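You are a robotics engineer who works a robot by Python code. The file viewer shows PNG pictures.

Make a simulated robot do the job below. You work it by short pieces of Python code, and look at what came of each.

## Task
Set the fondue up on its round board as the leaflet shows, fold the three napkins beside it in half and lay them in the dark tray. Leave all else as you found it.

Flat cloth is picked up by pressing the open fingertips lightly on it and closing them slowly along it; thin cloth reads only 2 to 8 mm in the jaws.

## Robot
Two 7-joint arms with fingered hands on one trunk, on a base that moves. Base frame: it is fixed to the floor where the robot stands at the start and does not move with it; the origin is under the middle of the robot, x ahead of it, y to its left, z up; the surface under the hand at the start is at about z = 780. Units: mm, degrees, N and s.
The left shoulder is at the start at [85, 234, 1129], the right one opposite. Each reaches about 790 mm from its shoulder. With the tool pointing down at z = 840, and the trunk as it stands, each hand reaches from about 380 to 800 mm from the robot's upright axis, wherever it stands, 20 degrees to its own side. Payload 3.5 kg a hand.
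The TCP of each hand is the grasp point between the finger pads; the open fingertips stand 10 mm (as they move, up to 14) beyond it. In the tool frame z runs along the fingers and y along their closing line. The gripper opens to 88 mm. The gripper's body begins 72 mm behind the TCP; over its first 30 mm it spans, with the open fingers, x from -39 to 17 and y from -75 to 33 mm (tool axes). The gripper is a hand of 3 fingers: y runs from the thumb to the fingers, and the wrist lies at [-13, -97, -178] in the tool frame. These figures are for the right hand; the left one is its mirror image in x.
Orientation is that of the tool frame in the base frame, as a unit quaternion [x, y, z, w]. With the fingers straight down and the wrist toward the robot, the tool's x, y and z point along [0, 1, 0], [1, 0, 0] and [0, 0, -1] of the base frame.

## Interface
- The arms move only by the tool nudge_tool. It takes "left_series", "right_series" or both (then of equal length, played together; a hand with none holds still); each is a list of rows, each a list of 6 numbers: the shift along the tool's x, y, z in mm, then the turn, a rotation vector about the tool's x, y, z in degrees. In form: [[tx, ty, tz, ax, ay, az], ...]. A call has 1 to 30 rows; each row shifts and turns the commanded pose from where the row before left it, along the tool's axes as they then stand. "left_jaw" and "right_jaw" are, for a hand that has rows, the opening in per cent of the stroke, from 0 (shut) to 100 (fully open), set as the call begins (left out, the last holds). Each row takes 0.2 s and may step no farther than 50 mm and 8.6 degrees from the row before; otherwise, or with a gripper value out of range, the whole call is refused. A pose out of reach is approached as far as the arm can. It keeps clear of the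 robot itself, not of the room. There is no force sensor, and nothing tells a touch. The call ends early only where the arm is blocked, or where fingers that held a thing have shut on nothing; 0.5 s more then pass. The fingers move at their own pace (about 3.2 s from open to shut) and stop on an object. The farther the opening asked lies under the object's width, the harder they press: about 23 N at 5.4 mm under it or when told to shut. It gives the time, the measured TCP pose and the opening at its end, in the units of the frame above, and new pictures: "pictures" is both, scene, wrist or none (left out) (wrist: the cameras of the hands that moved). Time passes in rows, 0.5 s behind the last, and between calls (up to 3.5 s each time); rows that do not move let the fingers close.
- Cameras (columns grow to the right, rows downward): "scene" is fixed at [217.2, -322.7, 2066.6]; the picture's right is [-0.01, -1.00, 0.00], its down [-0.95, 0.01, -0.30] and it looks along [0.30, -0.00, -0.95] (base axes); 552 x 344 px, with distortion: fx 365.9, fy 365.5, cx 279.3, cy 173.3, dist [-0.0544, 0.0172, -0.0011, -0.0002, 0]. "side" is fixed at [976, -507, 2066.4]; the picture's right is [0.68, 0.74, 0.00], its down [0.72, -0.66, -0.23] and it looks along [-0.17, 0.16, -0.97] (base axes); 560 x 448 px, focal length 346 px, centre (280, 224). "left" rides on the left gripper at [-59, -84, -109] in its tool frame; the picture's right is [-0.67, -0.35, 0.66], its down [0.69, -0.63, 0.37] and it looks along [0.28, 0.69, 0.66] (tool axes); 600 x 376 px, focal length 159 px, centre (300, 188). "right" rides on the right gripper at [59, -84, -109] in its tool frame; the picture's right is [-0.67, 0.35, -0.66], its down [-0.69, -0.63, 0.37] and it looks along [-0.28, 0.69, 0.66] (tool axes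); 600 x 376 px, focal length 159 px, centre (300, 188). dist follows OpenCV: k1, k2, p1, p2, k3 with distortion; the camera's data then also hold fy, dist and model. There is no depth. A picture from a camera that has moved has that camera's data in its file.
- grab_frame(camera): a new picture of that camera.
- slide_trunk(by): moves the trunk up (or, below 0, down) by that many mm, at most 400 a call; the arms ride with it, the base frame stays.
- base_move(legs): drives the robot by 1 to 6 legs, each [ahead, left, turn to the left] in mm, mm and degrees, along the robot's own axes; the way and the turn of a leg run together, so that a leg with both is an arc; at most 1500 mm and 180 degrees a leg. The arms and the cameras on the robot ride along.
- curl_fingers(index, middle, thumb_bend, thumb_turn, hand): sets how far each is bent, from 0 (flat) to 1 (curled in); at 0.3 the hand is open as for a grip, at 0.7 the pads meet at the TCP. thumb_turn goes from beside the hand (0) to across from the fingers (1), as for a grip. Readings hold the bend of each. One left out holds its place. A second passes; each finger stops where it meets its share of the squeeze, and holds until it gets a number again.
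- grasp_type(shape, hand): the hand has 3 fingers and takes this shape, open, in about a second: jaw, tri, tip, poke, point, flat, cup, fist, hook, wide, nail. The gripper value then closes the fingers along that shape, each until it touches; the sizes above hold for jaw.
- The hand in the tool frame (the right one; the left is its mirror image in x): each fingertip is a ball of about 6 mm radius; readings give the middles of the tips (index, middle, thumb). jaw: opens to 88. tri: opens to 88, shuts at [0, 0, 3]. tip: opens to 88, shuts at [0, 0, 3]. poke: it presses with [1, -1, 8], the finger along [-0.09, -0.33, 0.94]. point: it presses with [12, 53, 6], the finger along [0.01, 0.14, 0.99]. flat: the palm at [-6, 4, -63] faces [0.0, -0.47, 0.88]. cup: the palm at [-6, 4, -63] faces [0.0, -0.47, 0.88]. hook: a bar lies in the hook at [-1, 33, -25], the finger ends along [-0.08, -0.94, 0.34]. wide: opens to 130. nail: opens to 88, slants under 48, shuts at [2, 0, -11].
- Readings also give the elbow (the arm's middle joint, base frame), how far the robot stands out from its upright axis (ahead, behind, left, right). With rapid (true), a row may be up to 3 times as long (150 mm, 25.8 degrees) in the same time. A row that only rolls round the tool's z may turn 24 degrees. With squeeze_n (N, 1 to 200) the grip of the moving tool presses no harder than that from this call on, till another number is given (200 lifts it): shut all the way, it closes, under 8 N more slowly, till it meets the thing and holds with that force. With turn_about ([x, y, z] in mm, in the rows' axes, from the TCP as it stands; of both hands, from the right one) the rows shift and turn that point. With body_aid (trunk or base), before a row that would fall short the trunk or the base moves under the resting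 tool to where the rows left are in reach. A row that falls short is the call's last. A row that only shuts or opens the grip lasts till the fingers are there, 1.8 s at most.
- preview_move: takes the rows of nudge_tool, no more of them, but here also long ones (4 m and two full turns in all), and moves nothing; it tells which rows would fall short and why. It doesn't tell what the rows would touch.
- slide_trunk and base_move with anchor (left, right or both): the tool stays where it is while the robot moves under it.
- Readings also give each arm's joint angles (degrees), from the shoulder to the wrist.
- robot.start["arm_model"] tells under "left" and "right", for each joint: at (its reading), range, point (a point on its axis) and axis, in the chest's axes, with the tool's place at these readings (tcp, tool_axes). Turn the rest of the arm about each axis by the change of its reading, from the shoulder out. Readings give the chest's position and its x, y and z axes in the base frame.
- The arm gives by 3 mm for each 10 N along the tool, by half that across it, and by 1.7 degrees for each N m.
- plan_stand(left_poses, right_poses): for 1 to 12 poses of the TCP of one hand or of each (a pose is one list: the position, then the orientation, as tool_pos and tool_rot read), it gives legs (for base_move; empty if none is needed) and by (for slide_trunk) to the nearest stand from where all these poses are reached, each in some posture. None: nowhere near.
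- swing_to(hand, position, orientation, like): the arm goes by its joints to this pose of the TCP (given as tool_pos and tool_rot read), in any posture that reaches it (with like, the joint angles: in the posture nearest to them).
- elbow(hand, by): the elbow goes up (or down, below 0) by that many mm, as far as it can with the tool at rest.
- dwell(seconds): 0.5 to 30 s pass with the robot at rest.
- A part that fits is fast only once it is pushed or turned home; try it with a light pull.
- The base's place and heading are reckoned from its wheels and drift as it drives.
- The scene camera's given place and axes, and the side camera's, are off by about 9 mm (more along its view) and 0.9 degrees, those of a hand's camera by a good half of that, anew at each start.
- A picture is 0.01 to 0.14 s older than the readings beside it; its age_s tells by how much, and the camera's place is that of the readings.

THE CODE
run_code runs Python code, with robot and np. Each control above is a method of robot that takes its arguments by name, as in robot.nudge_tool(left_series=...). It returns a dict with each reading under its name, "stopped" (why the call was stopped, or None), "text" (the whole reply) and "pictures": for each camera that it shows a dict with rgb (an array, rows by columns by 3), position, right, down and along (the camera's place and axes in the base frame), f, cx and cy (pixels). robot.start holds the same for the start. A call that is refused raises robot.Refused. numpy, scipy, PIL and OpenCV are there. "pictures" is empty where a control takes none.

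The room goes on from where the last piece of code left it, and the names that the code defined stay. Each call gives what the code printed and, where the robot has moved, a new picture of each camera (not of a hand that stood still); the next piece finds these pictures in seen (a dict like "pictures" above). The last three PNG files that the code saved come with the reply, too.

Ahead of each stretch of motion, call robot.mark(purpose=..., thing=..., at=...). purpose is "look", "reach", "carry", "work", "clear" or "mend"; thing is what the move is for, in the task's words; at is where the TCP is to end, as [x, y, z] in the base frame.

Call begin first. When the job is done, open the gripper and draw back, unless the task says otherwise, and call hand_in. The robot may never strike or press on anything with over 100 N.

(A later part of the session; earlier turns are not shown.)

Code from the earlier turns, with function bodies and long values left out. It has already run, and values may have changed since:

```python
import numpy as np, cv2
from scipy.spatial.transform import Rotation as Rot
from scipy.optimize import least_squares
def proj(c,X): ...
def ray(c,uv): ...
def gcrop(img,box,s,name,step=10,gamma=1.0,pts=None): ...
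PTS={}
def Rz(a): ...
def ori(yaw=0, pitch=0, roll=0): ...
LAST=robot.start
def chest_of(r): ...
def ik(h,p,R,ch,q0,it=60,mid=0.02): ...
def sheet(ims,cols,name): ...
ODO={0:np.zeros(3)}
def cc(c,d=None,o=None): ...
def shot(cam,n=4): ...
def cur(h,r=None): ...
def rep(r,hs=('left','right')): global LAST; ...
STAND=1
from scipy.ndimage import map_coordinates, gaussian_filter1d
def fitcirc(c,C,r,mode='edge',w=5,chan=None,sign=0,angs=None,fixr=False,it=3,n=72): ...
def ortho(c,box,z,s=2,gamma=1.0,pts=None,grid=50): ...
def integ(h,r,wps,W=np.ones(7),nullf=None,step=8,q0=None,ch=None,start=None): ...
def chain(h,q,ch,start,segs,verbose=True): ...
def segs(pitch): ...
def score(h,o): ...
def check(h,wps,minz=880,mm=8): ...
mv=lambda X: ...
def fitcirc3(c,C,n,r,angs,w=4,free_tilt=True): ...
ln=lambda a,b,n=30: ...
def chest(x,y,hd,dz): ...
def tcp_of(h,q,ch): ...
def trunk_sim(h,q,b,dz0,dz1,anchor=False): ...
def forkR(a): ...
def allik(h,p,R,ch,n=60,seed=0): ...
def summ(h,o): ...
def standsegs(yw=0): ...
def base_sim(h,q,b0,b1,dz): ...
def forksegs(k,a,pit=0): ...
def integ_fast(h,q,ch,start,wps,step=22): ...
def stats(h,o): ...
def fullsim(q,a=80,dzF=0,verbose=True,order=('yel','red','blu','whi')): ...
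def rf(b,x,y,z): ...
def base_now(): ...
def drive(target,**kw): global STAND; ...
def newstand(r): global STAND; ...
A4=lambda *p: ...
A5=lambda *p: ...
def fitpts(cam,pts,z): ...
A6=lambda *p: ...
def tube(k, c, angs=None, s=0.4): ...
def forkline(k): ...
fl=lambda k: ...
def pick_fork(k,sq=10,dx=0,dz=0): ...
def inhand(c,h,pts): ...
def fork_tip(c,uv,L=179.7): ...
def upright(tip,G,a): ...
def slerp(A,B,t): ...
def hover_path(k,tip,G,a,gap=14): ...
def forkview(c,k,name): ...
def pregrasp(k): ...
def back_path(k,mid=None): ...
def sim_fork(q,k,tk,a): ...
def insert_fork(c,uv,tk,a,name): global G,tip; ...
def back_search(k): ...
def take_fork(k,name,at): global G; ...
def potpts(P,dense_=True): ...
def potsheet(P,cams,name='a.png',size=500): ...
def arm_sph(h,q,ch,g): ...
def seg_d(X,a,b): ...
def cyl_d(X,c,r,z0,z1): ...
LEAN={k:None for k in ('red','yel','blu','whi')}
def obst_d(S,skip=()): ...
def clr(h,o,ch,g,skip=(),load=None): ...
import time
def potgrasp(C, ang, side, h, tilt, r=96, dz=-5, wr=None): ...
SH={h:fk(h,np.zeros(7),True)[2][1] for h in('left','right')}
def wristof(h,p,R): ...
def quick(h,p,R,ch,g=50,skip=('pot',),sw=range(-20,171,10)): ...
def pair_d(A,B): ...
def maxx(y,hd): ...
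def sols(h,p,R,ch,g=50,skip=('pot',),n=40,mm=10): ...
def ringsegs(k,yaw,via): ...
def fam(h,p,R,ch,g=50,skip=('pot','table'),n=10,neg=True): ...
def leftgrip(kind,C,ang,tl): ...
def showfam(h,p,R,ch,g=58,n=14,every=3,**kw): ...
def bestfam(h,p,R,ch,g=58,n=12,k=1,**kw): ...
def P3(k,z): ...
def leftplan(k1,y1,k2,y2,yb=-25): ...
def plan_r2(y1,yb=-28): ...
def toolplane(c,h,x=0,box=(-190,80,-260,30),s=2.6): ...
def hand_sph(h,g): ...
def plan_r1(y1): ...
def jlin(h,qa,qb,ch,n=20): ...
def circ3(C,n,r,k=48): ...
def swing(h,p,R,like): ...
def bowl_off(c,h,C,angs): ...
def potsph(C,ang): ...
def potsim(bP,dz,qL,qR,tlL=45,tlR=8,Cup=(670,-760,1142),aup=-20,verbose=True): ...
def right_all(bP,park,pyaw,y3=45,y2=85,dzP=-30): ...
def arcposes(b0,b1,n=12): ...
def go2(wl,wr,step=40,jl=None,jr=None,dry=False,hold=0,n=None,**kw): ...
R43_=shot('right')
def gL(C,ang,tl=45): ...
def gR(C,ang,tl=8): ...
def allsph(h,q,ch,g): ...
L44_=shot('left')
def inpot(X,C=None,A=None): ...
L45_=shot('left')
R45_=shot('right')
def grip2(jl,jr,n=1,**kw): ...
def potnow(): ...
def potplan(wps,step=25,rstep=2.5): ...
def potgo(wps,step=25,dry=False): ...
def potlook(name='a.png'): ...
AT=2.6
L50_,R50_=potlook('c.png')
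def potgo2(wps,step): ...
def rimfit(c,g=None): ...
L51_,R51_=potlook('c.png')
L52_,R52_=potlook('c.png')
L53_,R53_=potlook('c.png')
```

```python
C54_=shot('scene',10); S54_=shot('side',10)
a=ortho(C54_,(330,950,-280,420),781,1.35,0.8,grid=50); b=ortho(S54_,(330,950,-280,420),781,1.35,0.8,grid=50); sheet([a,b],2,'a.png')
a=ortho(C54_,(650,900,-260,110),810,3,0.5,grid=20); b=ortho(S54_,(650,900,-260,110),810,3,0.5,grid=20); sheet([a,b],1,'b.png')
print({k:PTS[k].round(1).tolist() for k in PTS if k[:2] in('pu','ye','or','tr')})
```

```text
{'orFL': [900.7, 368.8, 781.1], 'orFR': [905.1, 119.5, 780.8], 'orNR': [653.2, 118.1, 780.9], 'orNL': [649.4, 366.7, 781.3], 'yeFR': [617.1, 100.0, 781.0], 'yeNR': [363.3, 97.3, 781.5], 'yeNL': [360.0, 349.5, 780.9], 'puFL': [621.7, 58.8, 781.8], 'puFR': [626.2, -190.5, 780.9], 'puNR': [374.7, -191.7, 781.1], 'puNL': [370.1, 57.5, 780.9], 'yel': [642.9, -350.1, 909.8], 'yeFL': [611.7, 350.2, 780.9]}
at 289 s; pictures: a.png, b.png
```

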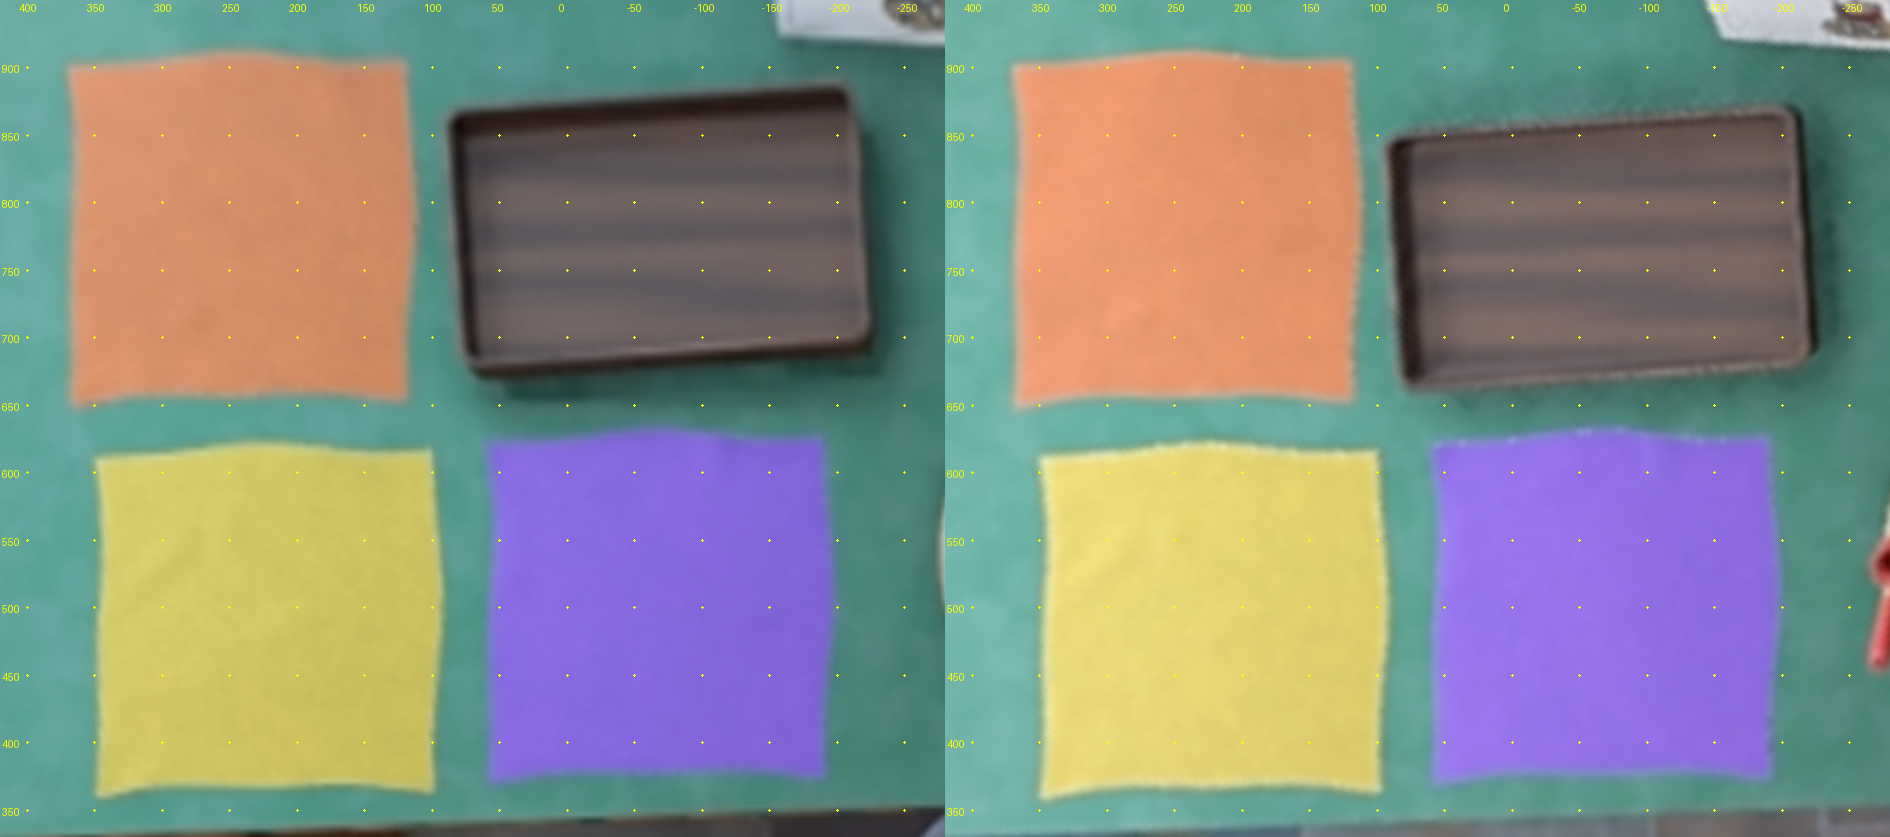

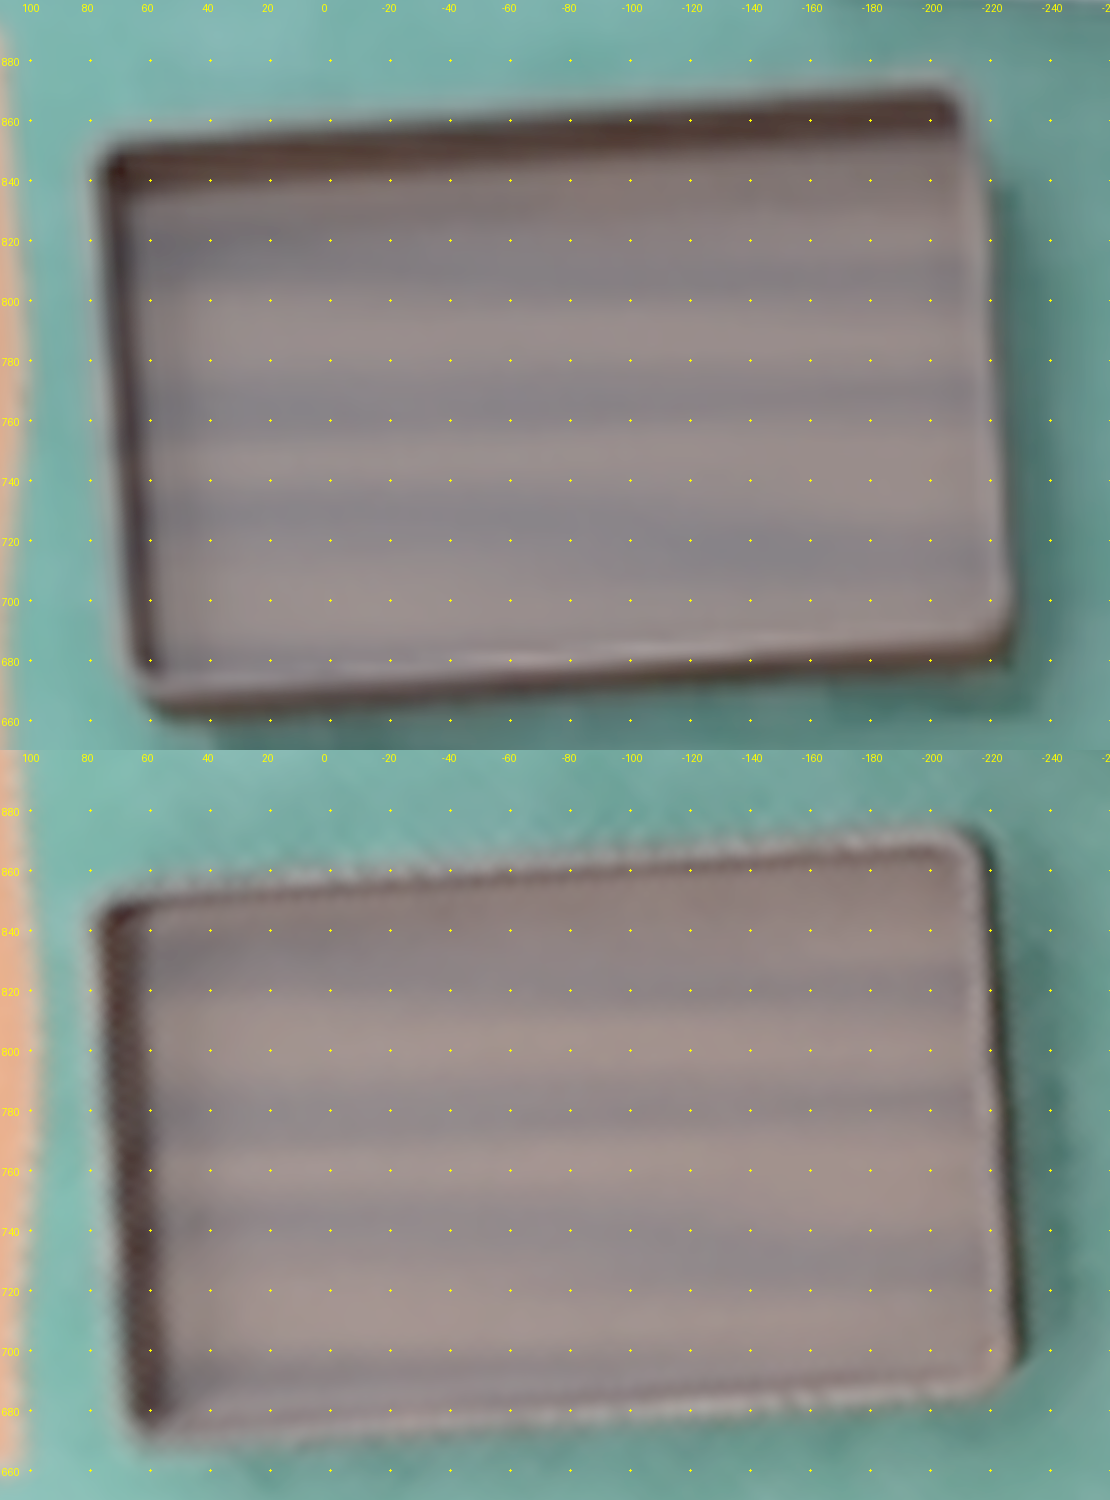

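```python
for k in LEAN: LEAN[k]=None
def obst_d(S,skip=()):
    X,r=S[:,:3],S[:,3]; D={}
    for k in LEAN:
        T=PTS[k]
        if LEAN[k] is None: d,t=seg_d(X,T,[T[0],T[1],1039]); d=d-6-t*21
        else: d,t=seg_d(X,T,LEAN[k]); d=d-6
        D['f'+k]=(np.minimum(d,cyl_d(X,T,14.5,799,910))-r).min()
    D['stand']=(cyl_d(X,[537,-439],70,799,901)-r).min()
    D['pot']=(np.minimum(cyl_d(X,[537,-439],79,900,985),seg_d(X,[445,-443,965],[629,-435,965])[0]-22)-r).min()
    D['board']=(cyl_d(X,[537.5,-438],160,780,835)-r).min()
    D['wall']=(X[:,1]+1070-r).min()
    m=X[:,0]>300; D['table']=(X[m,2]-780-r[m]).min() if m.any() else 999
    m=(X[:,1]<-130)&(X[:,1]>-610)&(X[:,2]<1080); D['leaflet']=((925+(X[m,1]+160)*0.0646+(X[m,2]-780)*0.15-X[m,0])-r[m]).min() if m.any() else 999
    return {k:v for k,v in D.items() if k not in skip}
def edge_mid(c,yq,x0,x1,z=781):
    xs=np.arange(x0-25,x1+25,0.25); out=[]
    for y in yq+np.arange(-8,9,2.):
        uv=proj(cc(c),np.c_[xs,np.full(len(xs),y),np.full(len(xs),z)])-.5; pr=np.array([map_coordinates(c['rgb'][...,j].astype(float),[uv[:,1],uv[:,0]],order=1) for j in range(3)])
        s=gaussian_filter1d(pr[0],4,order=1); a=abs(xs-x0)<14; b=abs(xs-x1)<14; out.append((xs[a][np.argmax(s[a])],xs[b][np.argmin(s[b])]))
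    return np.mean(out,0)
NAP={'purple':(-66.5,374,624),'yellow':(223.5,364,615),'orange':(243,653,903)}; HW=103; NP={}
for k,(yc,x0,x1) in NAP.items():
    m={}
    for h,s in (('left',1),('right',-1)):
        e=[edge_mid(c,yc+s*HW,x0,x1) for c in (C54_,S54_)]; m[h]=np.mean(e); print(k,h,np.round(e,1).tolist())
    NP[k]=(np.array([(m['left']+m['right'])/2,yc-1.5]),np.degrees(np.arctan2(m['right']-m['left'],2*HW))); print(k,NP[k])
TC=np.array([770.5,-72.5]); TA=3.8
def hp(h,c,a,z,pit=0,dx=0):
    v=Rz(a).apply([dx,HW if h=='left' else -HW,0]); return np.array([c[0]+v[0],c[1]+v[1],z]),ori(a,pit)
def stand_score(b,dz,poses):
    ch=chest(*b,dz); best=1e9; info=[]
    for h in('left','right'):
        M=None
        for (c,a,z,pit,dx) in poses:
            p,R=hp(h,c,a,z,pit,dx); d=np.linalg.norm(wristof(h,p,R)-(ch[1]@SH[h]+ch[0]))
            if d>570 or d<310: return -1,None
        for (c,a,z,pit,dx) in poses:
            o=quick(h,*hp(h,c,a,z,pit,dx),ch,g=20,skip=(),sw=range(0,91,15)); m=np.array([min(x[1],70) for x in o]); M=m if M is None else np.minimum(M,m); best=min(best,(585-o[0][4])*1.5,(o[0][4]-285)*1.2)
        info.append(M.round().astype(int).tolist()); best=min(best,np.sort(M)[-3])
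    return best,info
LAY=[(TC,TA,925,12,60),(TC,TA,805,22,-45)]
def pickp(k): return [(*NP[k],789,0,0),(*NP[k],925,5,25)]
t=time.time()
for nm,poses in (('tray',LAY),('tray+purple',LAY+pickp('purple')),('tray+orange',LAY+pickp('orange')),('tray+yellow',LAY+pickp('yellow'))):
    R_=[]
    for x in (125,90,50):
      for y in range(-80,161,40):
        for hd in (-20,-10,0,10):
          for dz in (-100,-30,40,110):
            if x>maxx(y,hd): continue
            s,i=stand_score((x,y,hd),dz,poses)
            if i: R_.append((round(s),x,y,hd,dz,i))
    print(nm); [print('  ',r) for r in sorted(R_,key=lambda r:-r[0])[:5]]
print(time.time()-t)
```

```text
purple left [[372.6, 622.8], [371.1, 624.6]]
purple right [[375.0, 625.3], [374.4, 626.7]]
purple (array([499.05208333, -68.        ]), np.float64(0.7126838003356151))
yellow left [[363.8, 613.7], [362.2, 613.4]]
yellow right [[365.6, 615.8], [364.7, 615.5]]
yellow (array([489.32986111, 222.        ]), np.float64(0.5852217321537846))
orange left [[653.2, 901.8], [651.2, 903.2]]
orange right [[654.9, 905.5], [653.4, 906.0]]
orange (array([778.63888889, 241.5       ]), np.float64(0.7262021128190943))
tray
   (13, 90, 120, -10, -100, [[-53, -47, -28, 1, 39, 70, 70], [-63, -56, -37, -6, 13, 15, 16]])
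   (-1, 90, 80, -10, -100, [[-68, -61, -41, -9, 32, 70, 70], [-65, -59, -39, -9, -1, 3, 4]])
   (-4, 125, -40, 0, 40, [[59, 64, 70, 70, 70, 70, 70], [17, 3, -12, -23, -25, -18, -4]])
   (-12, 125, -80, 0, 40, [[61, 57, 70, 70, 70, 70, 70], [8, -7, -20, -28, -28, -20, -12]])
   (-12, 90, -40, 0, -30, [[-6, 0, 18, 46, 70, 70, 70], [-12, -6, -11, -26, -36, -35, -25]])
tray+purple
tray+orange
tray+yellow
1.4224529266357422
at 289 s; pictures: none, as the robot has not moved
```

```python
SW=list(range(0,136,15))
def stand_score(b,dz,poses,dmax=572):
    ch=chest(*b,dz); best=1e9; info=[]; ds=[]
    for h in('left','right'):
        for (c,a,z,pit,dx) in poses:
            p,R=hp(h,c,a,z,pit,dx); d=np.linalg.norm(wristof(h,p,R)-(ch[1]@SH[h]+ch[0])); ds.append(round(d))
            if d>dmax or d<300: return -1,None
    for h in('left','right'):
        M=None
        for (c,a,z,pit,dx) in poses:
            o=quick(h,*hp(h,c,a,z,pit,dx),ch,g=20,skip=(),sw=SW); m=np.array([min(x[1],70) for x in o]); M=m if M is None else np.minimum(M,m); best=min(best,(590-o[0][4])*1.5,(o[0][4]-280)*1.2)
        info.append(M.round().astype(int).tolist()); best=min(best,np.minimum(M[1:],M[:-1]).max())
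    return best,(info,ds)
def search(poses,xs=(130,110,80,40),ys=range(-120,161,35),hds=(-20,-10,0,10),dzs=(-100,-50,0,50,100),k=5):
    R_=[]
    for x in xs:
      for y in ys:
        for hd in hds:
          xx=min(x,maxx(y,hd))
          for dz in dzs:
            s,i=stand_score((xx,y,hd),dz,poses)
            if i: R_.append((round(s),round(xx),y,hd,dz,i))
    [print('  ',r) for r in sorted(R_,key=lambda r:-r[0])[:k]]
LAY=[(TC,TA,915,18,62),(TC,TA,805,12,-42)]
for nm,poses in (('tray',LAY),('tray+purple',LAY+pickp('purple')),('tray+orange',LAY+pickp('orange'))):
    print(nm); search(poses)
```

```text
tray
   (38, 113, 90, -10, 0, ([[48, 53, 68, 70, 70, 70, 70, 70, 70, 70], [48, 39, 30, 20, 14, 11, 13, 13, 12, 14]], [542, 494, 565, 499]))
   (33, 110, 90, -10, 0, ([[49, 55, 70, 70, 70, 70, 70, 70, 70, 70], [47, 39, 31, 22, 17, 14, 15, 14, 13, 15]], [545, 496, 568, 502]))
   (32, 115, 55, -10, 0, ([[34, 40, 57, 70, 70, 70, 70, 70, 70, 70], [41, 32, 20, 10, 3, 1, 3, 5, 4, 7]], [524, 473, 563, 496]))
   (32, 110, 55, -10, 0, ([[37, 42, 59, 70, 70, 70, 70, 70, 70, 70], [41, 32, 22, 13, 7, 5, 6, 7, 6, 9]], [528, 477, 567, 500]))
   (31, 112, 125, -10, 0, ([[64, 69, 70, 70, 70, 70, 70, 70, 70, 70], [52, 46, 39, 32, 26, 24, 23, 21, 20, 22]], [562, 515, 569, 504]))
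tray+purple
tray+orange
   (1, 120, 125, 0, -100, ([[-35, -28, -10, 19, 57, 70, 70, 70, 70, 70], [-73, -66, -44, -14, -11, -21, -26, -17, 1, 7]], [565, 498, 460, 479, 482, 395, 522, 538]))
   (-3, 121, 90, 0, -50, ([[13, 19, 35, 62, 70, 70, 70, 70, 70, 70], [-30, -23, -3, -1, -17, -28, -29, -16, -7, -3]], [558, 498, 486, 490, 492, 417, 561, 563]))
   (-6, 110, 90, 0, -100, ([[-28, -22, -4, 24, 61, 70, 70, 70, 70, 70], [-71, -64, -42, -31, -21, -29, -34, -25, -6, 0]], [554, 483, 471, 489, 487, 398, 547, 563]))
   (-8, 121, 90, 0, -100, ([[-35, -29, -10, 19, 57, 70, 70, 70, 70, 70], [-76, -69, -47, -36, -25, -34, -38, -28, -8, -2]], [545, 475, 460, 479, 477, 388, 538, 554]))
   (-17, 122, 55, 0, -100, ([[-43, -37, -18, 12, 51, 70, 70, 70, 70, 70], [-78, -70, -48, -53, -39, -46, -49, -36, -17, -11]], [526, 453, 462, 481, 473, 384, 555, 571]))
at 289 s; pictures: none, as the robot has not moved
```

```python
chQ=chest_of(LAST); bT=(112,90,-10); bPu=(-15,45,-8); dzN=-10
pl,Rl=cur('left'); pr,Rr=cur('right')
wl=[(pl-Rl.apply([0,0,40])+[0,0,5],Rl,25),(pl+[-25,5,125],Rl)]; wr=[(pr+[-2,0,40],Rr,20),(pr+[-8,0,135],Rr)]
Q={}
for h,w in (('left',wl),('right',wr)):
    o=integ(h,LAST,w); Q[h]=o[-1][0]; print(h,summ(h,o),clr(h,o[3:],chQ,54,skip=('table',)))
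b0=base_now(); BB,leg=arcposes(b0,bPu,20); print(leg)
for h in Q:
    best={}
    for b in BB:
        for k,v in clr(h,[(Q[h],)],chest(*b,-30),54).items(): best[k]=min(best.get(k,999),v)
    print(h,best,tcp_of(h,Q[h],chest(*bPu,-30))[0].round())
def rel_move(pose,b_from,b_to):
    Ra=Rz(b_to[2]-b_from[2]); return Ra.apply(pose[0]-[b_from[0],b_from[1],0])+[b_to[0],b_to[1],0],Ra*pose[1]
def laypath(h,z0=786,L=100,x0=64,drag=8,p0=18,p1=12,zend=14):
    W=[]
    for th in (0,20,40,60,80,90):
        s=np.sin(np.radians(th)); c=np.cos(np.radians(th))
        W.append(hp(h,TC,TA,z0+zend+(L-zend+6)*c,p0+(p1-p0)*th/90,x0-(L+drag)*s)+(12,))
    return W
def napsim(h,q,k,b,dz,verbose=True):
    ch=chest(*b,dz); chT=chest(*bT,dz); s_=hp(h,*NP[k],835); q,e,P=ik(h,*s_,ch,q,mid=0)
    carry=rel_move(hp(h,TC,TA,935,18,64),bT,b)
    q,s_,o1=chain(h,q,ch,s_,[('pinch',[hp(h,*NP[k],789)]),('lift',[hp(h,*NP[k],915,3,10)+(50,),carry])],verbose); c1=clr(h,o1,ch,20,skip=('table',))
    s_=hp(h,TC,TA,935,18,64)
    q,s_,o2=chain(h,q,chT,s_,[('lay',laypath(h)),('up',[hp(h,TC,TA,880,5,-65)])],verbose); c2=clr(h,o2,chT,20,skip=('table',)); print('   ',c1,c2); return q
for dz in (-30,0):
  for h,q in (('left',[50,45,-40,95,70,-95,75]),('right',[45,15,-15,95,50,-110,40])):
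    print(dz,h); napsim(h,q,'purple',bPu,dz)
```

```text
left q [151, 24, -95, 109, 134, -123, -124] elb [207, -298, 1326] | elb min z 1255 y -323..-298 | marg [19, 36, 45, 33, 30, 41, 48] | min|j6| 118 {'pot': 13, 'stand': 89, 'board': 140, 'fwhi': 152}
right q [88, 29, -3, 72, 116, -141, 22] elb [475, -670, 1064] | elb min z 964 y -671..-669 | marg [82, 44, 144, 64, 48, 23, 150] | min|j6| 132 {'fwhi': -1, 'pot': 5, 'fblu': 12, 'fyel': 17}
[72.3211076896751, 606.6635680610465, -31.80454263279976]
left {'pot': 99, 'fred': 148, 'fwhi': 165, 'stand': 184, 'fyel': 208, 'board': 272, 'table': 294} [ 405.  -72. 1090.]
right {'fyel': 35, 'fwhi': 49, 'fblu': 51, 'fred': 23, 'pot': 51, 'stand': 137} [ 575. -174. 1099.]
-30 left
   pinch q [58, 30, -52, 110, 61, -123, 119] elb [347, 322, 904] | elb min z 903 y 316..321 | marg [110, 53, 95, 31, 94, 32, 49] | min|j6| 123
   lift q [83, 26, -49, 72, 47, -98, 97] elb [407, 252, 1017] | elb min z 906 y 252..320 | marg [87, 49, 96, 30, 83, 20, 43] | min|j6| 98
   lay q [66, 24, -54, 89, 43, -108, 113] elb [503, 305, 927] | elb min z 926 y 282..304 | marg [87, 47, 93, 53, 118, 52, 59] | min|j6| 94
   up q [70, 22, -42, 95, 63, -130, 116] elb [513, 289, 945] | elb min z 928 y 288..304 | marg [100, 45, 94, 49, 101, 34, 56] | min|j6| 110
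    {'fred': 204, 'fyel': 253, 'board': 259, 'pot': 286} {'fred': 227, 'board': 230, 'fyel': 272, 'pot': 304}
-30 right
   pinch q [36, 14, -12, 110, 46, -112, 54] elb [173, -268, 817] | elb min z 817 y -267..-256 | marg [102, 34, 135, 31, 113, 42, 115] | min|j6| 111
   lift q [72, 19, -8, 63, 42, -74, 28] elb [316, -264, 965] | elb min z 818 y -269..-240 | marg [98, 32, 136, 30, 106, 29, 110] | min|j6| 73
   lay q [46, 19, -10, 88, 40, -79, 32] elb [338, -252, 856] | elb min z 856 y -253..-229 | marg [98, 41, 137, 55, 121, 81, 138] | min|j6| 68
   up q [54, 19, -5, 94, 55, -107, 43] elb [371, -250, 885] | elb min z 858 y -252..-250 | marg [113, 42, 137, 50, 109, 57, 129] | min|j6| 81
    {'fred': 19, 'fyel': 74, 'board': 83, 'pot': 95} {'fred': 25, 'board': 42, 'leaflet': 75, 'fyel': 76}
0 left
   pinch q [53, 28, -54, 104, 53, -114, 113] elb [326, 321, 928] | elb min z 928 y 317..321 | marg [115, 51, 93, 36, 104, 42, 56] | min|j6| 114
   lift q [80, 23, -51, 67, 42, -91, 95] elb [391, 246, 1041] | elb min z 930 y 246..320 | marg [90, 46, 94, 34, 94, 30, 53] | min|j6| 90
   lay q [63, 21, -57, 82, 37, -100, 110] elb [486, 300, 954] | elb min z 953 y 275..300 | marg [91, 44, 90, 60, 122, 60, 62] | min|j6| 86
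   up q [66, 21, -45, 90, 56, -120, 111] elb [496, 293, 971] | elb min z 955 y 292..300 | marg [104, 44, 91, 54, 108, 44, 61] | min|j6| 101
    {'fred': 204, 'fyel': 253, 'board': 259, 'pot': 286} {'fred': 227, 'board': 230, 'fyel': 272, 'pot': 304}
0 right
   pinch q [32, 15, -15, 104, 41, -101, 50] elb [156, -273, 852] | elb min z 851 y -272..-266 | marg [98, 36, 132, 37, 118, 53, 119] | min|j6| 101
   lift q [70, 18, -11, 55, 41, -65, 24] elb [304, -259, 999] | elb min z 852 y -271..-255 | marg [99, 34, 133, 34, 112, 42, 116] | min|j6| 65
   lay q [44, 18, -13, 80, 38, -70, 29] elb [327, -250, 892] | elb min z 891 y -250..-223 | marg [101, 40, 134, 51, 124, 90, 141] | min|j6| 59
   up q [50, 19, -8, 88, 51, -98, 39] elb [352, -252, 916] | elb min z 893 y -252..-250 | marg [111, 42, 134, 56, 113, 66, 133] | min|j6| 72
    {'fred': 21, 'fyel': 74, 'board': 83, 'pot': 103} {'fred': 25, 'board': 61, 'leaflet': 75, 'fyel': 77}
at 289 s; pictures: none, as the robot has not moved
```

```python
r=go2(wl,wr,step=30)
if r and not r['stopped']:
    robot.mark(purpose='reach',thing='purple napkin',at=[499,-68,789])
    r=robot.slide_trunk(by=30); rep(r)
    ch=chest_of(LAST); BB,leg=arcposes(base_now(),bPu,20)
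    for h in Q:
        best={}
        for b in BB:
            for k,v in clr(h,[(LAST[h+'_joint angles'],)],chest(*b,0),54).items(): best[k]=min(best.get(k,999),v)
        print(h,best)
```

```text
t 291.0 stopped: None
left [ 419.5 -437.1 1087.4] ypr [ 93.    0.2 -45.2] gap 54.8 q [150.4, 24.4, -94.7, 109.6, 133.4, -122.5, -124.6] elbow [206.0, -297.0, 1326.0]
right [ 618.5 -434.6 1098.5] ypr [92.8 -0.3 -7.8] gap 53.9 q [87.8, 29.3, -3.6, 72.6, 115.0, -140.4, 22.1] elbow [474.0, -671.0, 1063.0]
t 292.0 stopped: None
left [ 421.9 -436.3 1116.2] ypr [ 93.2   0.2 -45. ] gap 54.8 q [148.3, 23.7, -96.7, 108.0, 130.6, -118.9, -128.0] elbow [194.0, -304.0, 1360.0]
right [ 620.7 -433.5 1126.3] ypr [92.8 -0.3 -7.7] gap 53.4 q [91.6, 44.2, -31.5, 68.7, 121.3, -110.1, 6.0] elbow [470.0, -731.0, 1147.0]
left {'pot': 128, 'fred': 158, 'fwhi': 175, 'fyel': 210, 'stand': 224, 'board': 313, 'table': 325}
right {'fyel': 64, 'fblu': 77, 'fred': 56, 'fwhi': 107, 'pot': 138, 'stand': 240}
at 292 s; pictures: scene, right, left, side
```

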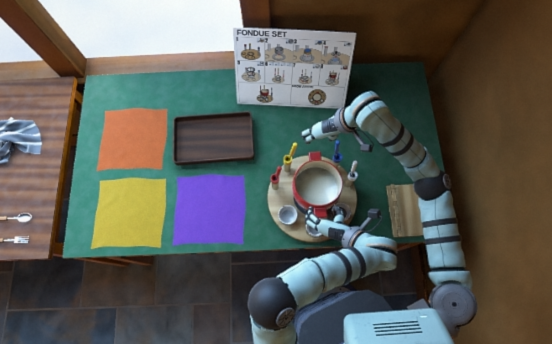

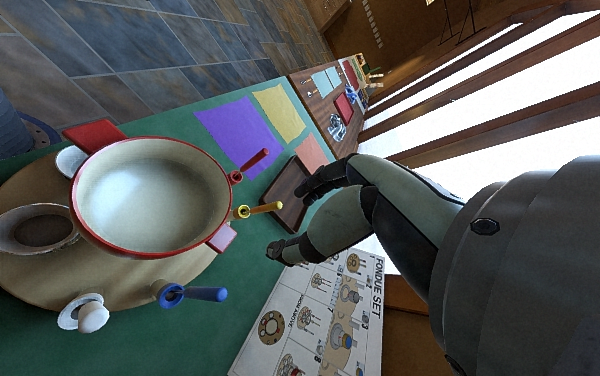

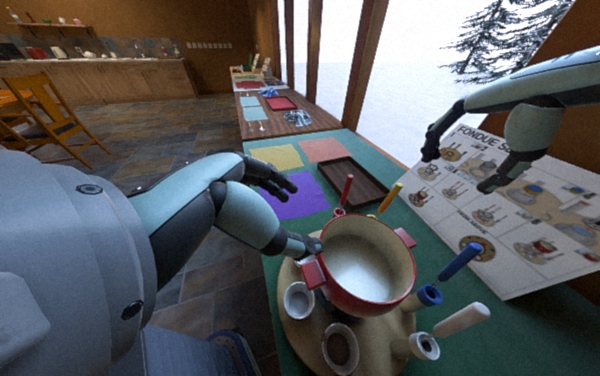

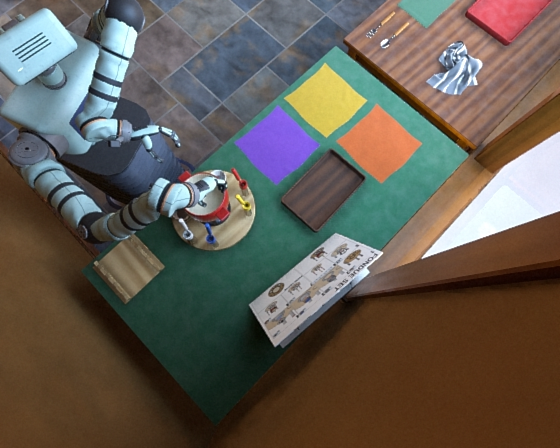

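```python
L55_=shot('left'); R55_=shot('right')
def rim3(cams,C,r):
    x=np.r_[C,0,0,r]
    for it in range(3):
        E=[]
        for c in cams:
            cam=cc(c); img=c['rgb'].astype(float); Rt=Rot.from_rotvec(np.radians([x[3],x[4],0]))
            for a in np.radians(np.arange(0,360,6)):
                rr=x[5]+np.arange(-3,3,.15); uv=proj(cam,x[:3]+Rt.apply(np.c_[rr*np.cos(a),rr*np.sin(a),0*rr]))
                if uv.min()<2 or uv[:,0].max()>597 or uv[:,1].max()>373: continue
                pr=map_coordinates(img[...,0]-img[...,1],[uv[:,1]-.5,uv[:,0]-.5],order=1); g=gaussian_filter1d(pr,3,order=1,mode='nearest'); i=np.argmax(g)
                if 0<i<len(rr)-1 and g[i]>0.5: E.append((cam,uv[i]))
        def f(x):
            nn=Rot.from_rotvec(np.radians([x[3],x[4],0])).apply([0,0,1]); out=[]
            for cam,uv in E:
                d=ray(cam,uv); X=cam['position']+d*((x[:3]-cam['position'])@nn)/(d@nn); out.append(np.linalg.norm(X-x[:3])-x[5])
            return np.array(out)/0.3
        s=least_squares(f,x,loss='cauchy'); x=s.x
    return x.round(1),len(E),np.median(abs(s.fun))*0.3
print('on stand',rim3([L55_,R55_,R53_,L53_],[537,-439,984.5],72))
print('on table',rim3([R43_,L44_,R45_,L45_],[746.5,-791.5,872],72))
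r=drive(bPu)
```

```text
on stand (array([ 537.2, -439.7,  985.1,   -0.7,   -0. ,   71.4]), 203, np.float64(0.2990838533999636))
on table (array([ 746. , -792.2,  873. ,   -0.6,    0.2,   71.3]), 205, np.float64(0.28556017839855485))
t 295.9 stopped: None
left [ 412.1  -86.9 1118. ] ypr [ 61.4   0.1 -45.3] gap 54.8 q [148.4, 23.8, -96.6, 108.1, 130.6, -118.8, -128.0] elbow [297.0, 146.0, 1360.0]
right [ 581.5 -189.3 1128.5] ypr [60.9 -0.2 -7.9] gap 53.4 q [91.4, 44.4, -31.4, 69.2, 121.3, -110.1, 6.3] elbow [307.0, -365.0, 1147.0]
base [-3.5, 24.7, -8.5] [-11.7  24.1  -7.8]
at 296 s; pictures: scene, right, left, side
```

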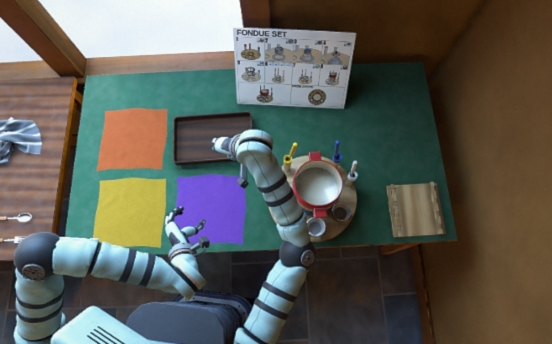

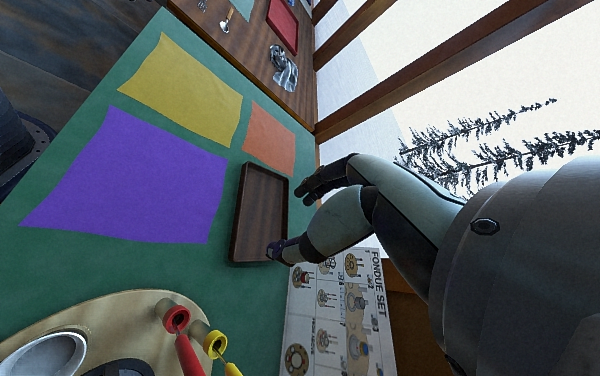

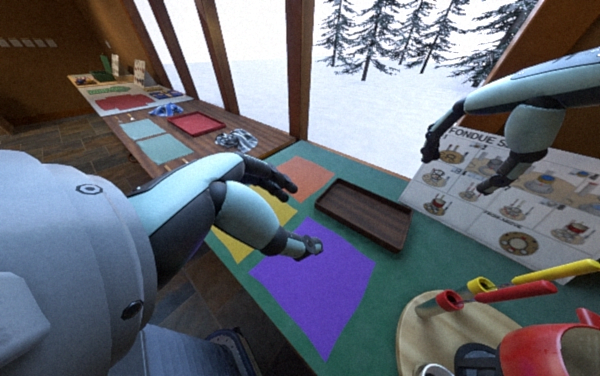

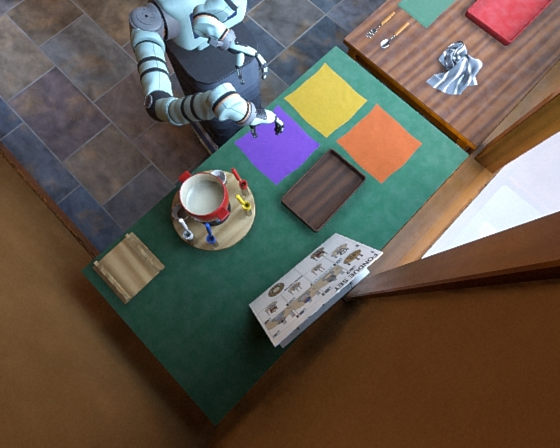

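```python
def nap_edges(c,k,P0=None,w=12):
    # boundary points of a flat napkin seen in picture c
    cam=cc(c); img=c['rgb'].astype(float); ctr,a=NP[k]; out=[]; ss=np.arange(-w,w,.25)
    for side in range(4):
        n=Rz(a+90*side).apply([1,0,0]); t=Rz(a+90*side).apply([0,1,0])
        for u in np.arange(-110,111,11.):
            p0=np.array([*ctr,781.])+n*125+t*u if P0 is None else P0[len(out)][0]
            if not np.isfinite(p0).all(): out.append((np.full(3,np.nan),n)); continue
            X=p0+ss[:,None]*n; uv=proj(cam,X)-.5
            if uv.min()<2 or uv[:,0].max()>img.shape[1]-3 or uv[:,1].max()>img.shape[0]-3 or ((X-cam['position'])@cam['along']).min()<20: out.append((np.full(3,np.nan),n)); continue
            pr=np.array([map_coordinates(img[...,j],[uv[:,1],uv[:,0]],order=1) for j in range(3)]); ins,ou=pr[:,:12].mean(1),pr[:,-12:].mean(1)
            okin={'purple':ins[2]>ins[1]*1.35,'yellow':ins[0]>ins[2]*1.25 and ins[1]>ins[2]*1.25,'orange':ins[0]>ins[1]*1.15}[k]; okout=ou[1]>ou[0]*1.25 and ou[1]>ou[2]*0.95
            f=((ins-ou)@(pr-ou[:,None]))/((ins-ou)@(ins-ou)+1e-6)
            if not(okin and okout): out.append((np.full(3,np.nan),n)); continue
            g=gaussian_filter1d(f,2); i=np.argmax(g<0.5); out.append((X[i],n))
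    return out
REF={}
for k in NAP:
    e1,e2=nap_edges(C54_,k,w=16),nap_edges(S54_,k,w=16); REF[k]=[((a[0]+b[0])/2,a[1]) for a,b in zip(e1,e2)]; print(k,sum(np.isfinite(x[0][0]) for x in REF[k]))
def relocate(cams,keys,apply=True,rng=430):
    A=[];B=[];who=[]; piv=np.array([*base_now()[:2],0])
    for c in cams:
        for k in keys:
            for (p,n),(p0,_) in zip(nap_edges(c,k,REF[k]),REF[k]):
                if np.isfinite(p[0]) and np.linalg.norm(p-cc(c)['position'])<rng*1.3:
                    r_=p0-piv; A.append([n[0],n[1],np.radians(1)*(r_[0]*n[1]-r_[1]*n[0]),1]); B.append((p0-p)@n); who.append(c['name'])
    A=np.array(A);B=np.array(B); who=np.array(who)
    s=least_squares(lambda x: np.r_[(A@x-B)/0.8,x[2]/0.25,x[3]/1.5],np.zeros(4),loss='cauchy'); x=s.x; print('shift',x.round(2),len(B),'res',np.median(abs(A@x-B)).round(2))
    for nm in set(who):
        m=who==nm; y=least_squares(lambda y: np.r_[(A[m]@(x+[y[0],y[1],0,y[2]])-B[m])/.8,y/4],np.zeros(3),loss='cauchy').x; print('  ',nm,m.sum(),y.round(1))
    if apply: ODO[STAND]=ODO[STAND]+x[:3]
    return x
L56_=shot('left'); R56_=shot('right'); x=relocate([L56_,R56_],['purple','yellow']); x=relocate([L56_,R56_],['purple','yellow']); print(base_now())
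ch=chest_of(LAST); QP={}
for h,q in (('left',[53,28,-54,104,53,-114,113]),('right',[32,15,-15,104,41,-101,50])):
    s_=hp(h,*NP['purple'],880); QP[h],e,P=ik(h,*s_,ch,q,mid=0); print(h,QP[h].round(),P[3].round())
    J=jlin(h,LAST[h+'_joint angles'],QP[h],ch,9)
    for q,E in J: pp,RR=tcp_of(h,q,ch); print('  ',pp.round(),E.round(),wristof(h,pp,RR).round())
    J=jlin(h,LAST[h+'_joint angles'],QP[h],ch,30); print(clr(h,J,ch,54))
    oth='right' if h=='left' else 'left'; SO=allsph(oth,LAST['right_joint angles'] if h=='left' else QP['left'],ch,54); print('pair',min(pair_d(SO,allsph(h,x[0],ch,54)) for x in J))
```

```text
purple 83
yellow 84
orange 84
shift [-6.94 -4.76  0.74  0.43] 161 res 0.4
   right 97 [ 0.2 -0.   0.1]
   left 64 [-0.8 -0.3 -0.6]
shift [-0.71 -0.54  0.06  0.19] 177 res 0.38
   right 98 [0.6 0.1 0.2]
   left 79 [-0.7 -0.3 -0.3]
[-19.39158508  18.80458154  -6.99733661]
left [  56.   30.  -43.  116.   74. -139.  123.] [353. 306. 944.]
   [ 415.  -90. 1121.] [ 298.  147. 1360.] [ 249. -108. 1236.]
   [ 430. -100. 1102.] [ 342.  155. 1317.] [ 263. -103. 1217.]
   [ 444.  -96. 1083.] [ 376.  167. 1267.] [ 279.  -95. 1201.]
   [ 456.  -82. 1059.] [ 401.  184. 1213.] [ 297.  -83. 1185.]
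   [ 466.  -61. 1028.] [ 414.  204. 1156.] [ 319.  -67. 1168.]
   [471. -39. 991.] [ 416.  227. 1098.] [ 342.  -47. 1148.]
   [475. -19. 952.] [ 406.  252. 1042.] [ 365.  -21. 1123.]
   [483.   3. 915.] [385. 279. 990.] [ 385.   10. 1093.]
   [498.  35. 880.] [353. 306. 944.] [ 401.   47. 1058.]
{'table': 90, 'fred': 205, 'board': 237, 'pot': 271}
pair 120.16948404372087
right [  40.    8.   -9.  113.   52. -128.   60.] [ 202. -255.  866.]
   [ 584. -195. 1131.] [ 307. -364. 1146.] [ 526. -273. 1310.]
   [ 583. -181. 1080.] [ 312. -355. 1107.] [ 527. -246. 1264.]
   [ 578. -169. 1034.] [ 312. -344. 1067.] [ 521. -223. 1222.]
   [ 571. -159.  996.] [ 305. -333. 1028.] [ 510. -205. 1184.]
   [ 561. -151.  963.] [ 294. -320.  989.] [ 494. -192. 1151.]
   [ 549. -147.  937.] [ 277. -306.  953.] [ 474. -184. 1122.]
   [ 536. -149.  915.] [ 256. -290.  920.] [ 452. -180. 1097.]
   [ 520. -157.  896.] [ 230. -273.  890.] [ 429. -181. 1076.]
   [ 500. -171.  880.] [ 202. -255.  866.] [ 404. -185. 1058.]
{'fred': 71, 'table': 90, 'board': 100, 'pot': 114}
pair 43.33476924539032
at 296 s; pictures: none, as the robot has not moved
```

```python
for h in ('left','right'):
    s_=hp(h,*NP['purple'],850); q,e,P=ik(h,*s_,ch,QP[h],mid=0); r=swing(h,*s_,q)
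L57_=shot('left'); R57_=shot('right'); x=relocate([L57_,R57_],['purple','yellow'],apply=False)
for h in ('left','right'): print(h,LAST[h+'_fingertips'])
a=ortho(L57_,(350,650,-220,90),781,2.6,0.8,grid=50); b=ortho(R57_,(350,650,-220,90),781,2.6,0.8,grid=50); sheet([a,b],2,'a.png')
```

```text
t 299.7 stopped: None
left [497.6  35.2 849.5] ypr [ 0.9 -0.1 -0.1] gap 54.8 q [53.5, 28.5, -43.8, 111.2, 63.8, -128.1, 113.6] elbow [344.0, 304.0, 933.0]
t 301.5 stopped: None
right [ 499.7 -170.3  850.1] ypr [0.6 0.1 0.2] gap 53.4 q [38.4, 14.2, -13.9, 109.6, 50.1, -117.6, 61.0] elbow [193.0, -285.0, 867.0]
shift [ 0.41  1.64 -0.14  0.64] 115 res 0.3
   right 56 [ 0.1 -0.4  0.2]
   left 59 [-0.2  0.3 -0.1]
left [[-5.7, 33.7, 2.5], [9.8, 34.8, 3.8], [-0.7, -34.3, 3.0]]
right [[5.4, 31.9, 3.7], [-9.6, 31.9, 3.7], [0.0, -32.9, 3.0]]
at 302 s; pictures: scene, right, left, side, a.png
```

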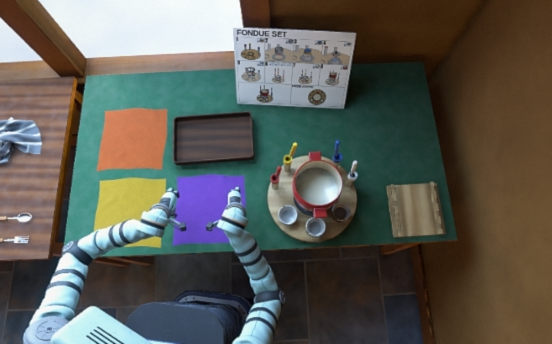

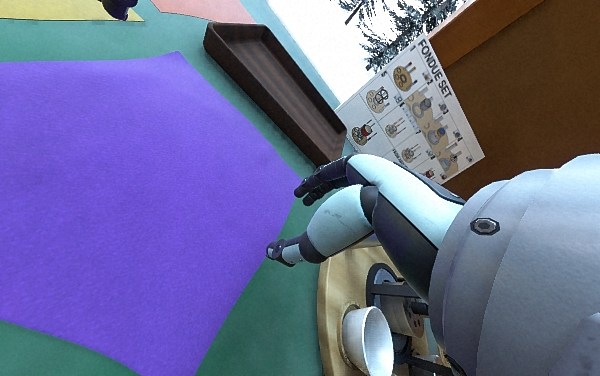

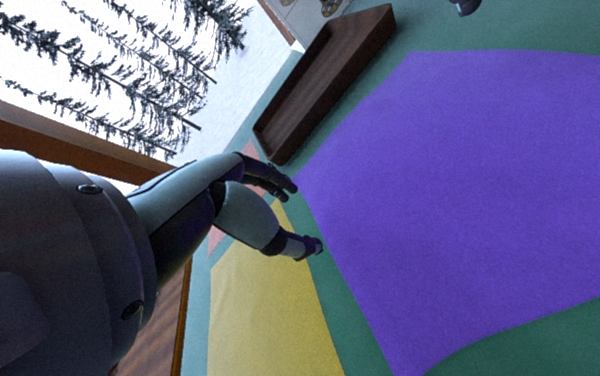

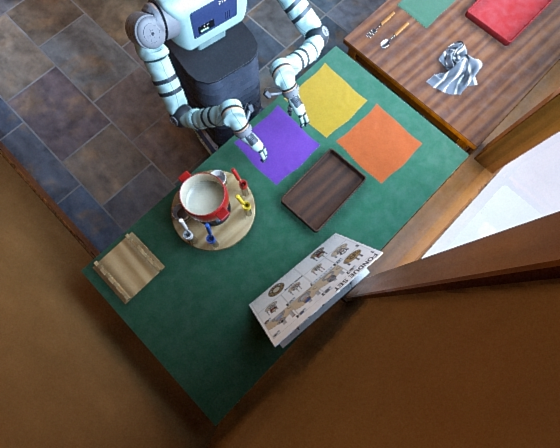

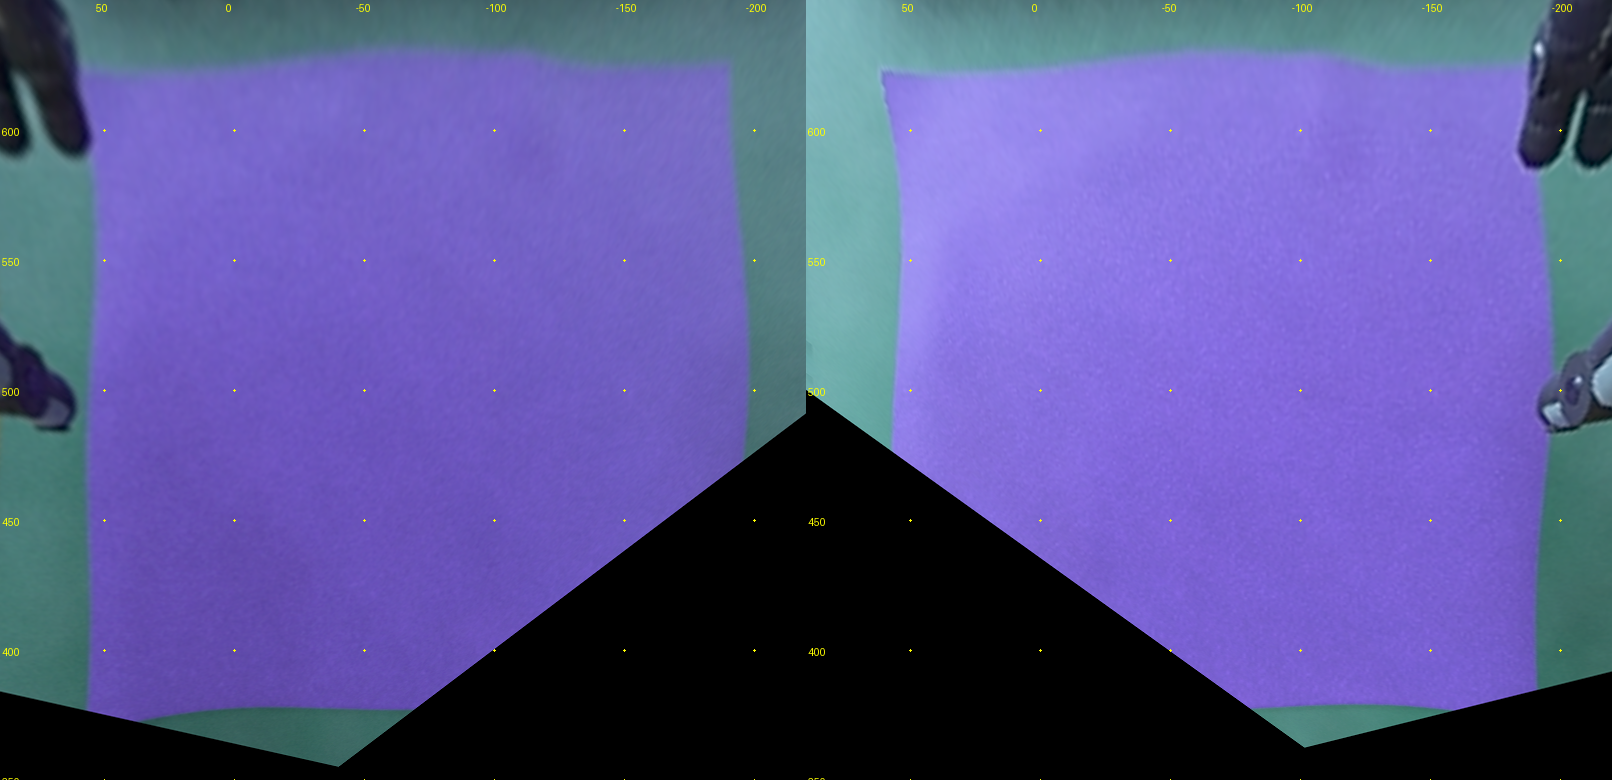

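```python
for k in NP:
    E=np.array([p for p,n in REF[k]]).reshape(4,21,3); print(k,np.nanmean(E[1,8:13,1]).round(1),np.nanmean(E[3,8:13,1]).round(1)); NP[k][0][1]=(np.nanmean(E[1,8:13,1])+np.nanmean(E[3,8:13,1]))/2
print(NP)
def both(f): return f('left'),f('right')
wl,wr=both(lambda h:[hp(h,*NP['purple'],800,0.7)+(4,),hp(h,*NP['purple'],788.7,0.7)])
print(check('left',wl,minz=800),check('right',wr,minz=800))
r=go2(wl,wr,step=14,jl=46,jr=46); print(LAST['left_fingertips'],LAST['right_fingertips'])
L58_=shot('left'); R58_=shot('right')
sheet([gcrop(L58_['rgb'],(240,140,400,300),4.5,None,20,0.7),gcrop(R58_['rgb'],(200,140,360,300),4.5,None,20,0.7)],2,'a.png')
```

```text
purple 57.2 -197.5
yellow 347.2 92.4
orange 367.0 112.1
{'purple': (array([499.05208333, -70.16233271]), np.float64(0.7126838003356151)), 'yellow': (array([489.32986111, 219.80011476]), np.float64(0.5852217321537846)), 'orange': (array([778.63888889, 239.58765362]), np.float64(0.7262021128190943))}
model: q [50, 28, -51, 106, 51, -115, 111] elb [331, 309, 918] | elb min z 918 y 302..309 | marg [116, 51, 96, 34, 102, 36, 57] | min|j6| 115
model: q [33, 17, -19, 105, 42, -101, 54] elb [168, -300, 857] | elb min z 856 y -300..-288 | marg [99, 38, 128, 35, 114, 49, 113] | min|j6| 100
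True True
t 303.9 stopped: None
left [497.3  34.  790.7] ypr [0.7 0.6 0. ] gap 45.8 q [49.8, 28.6, -49.8, 106.1, 50.8, -114.0, 108.5] elbow [329.0, 311.0, 918.0]
right [ 500.7 -173.5  789.6] ypr [ 0.9  0.5 -0.2] gap 45.8 q [33.6, 17.0, -18.8, 104.3, 41.5, -101.2, 55.2] elbow [168.0, -299.0, 857.0]
[[-5.2, 28.5, 3.0], [9.2, 29.6, 3.2], [0.3, -29.8, 1.8]] [[4.0, 29.2, 2.6], [-8.6, 28.8, 3.8], [0.9, -29.6, 2.3]]
at 304 s; pictures: scene, right, left, side, a.png
```

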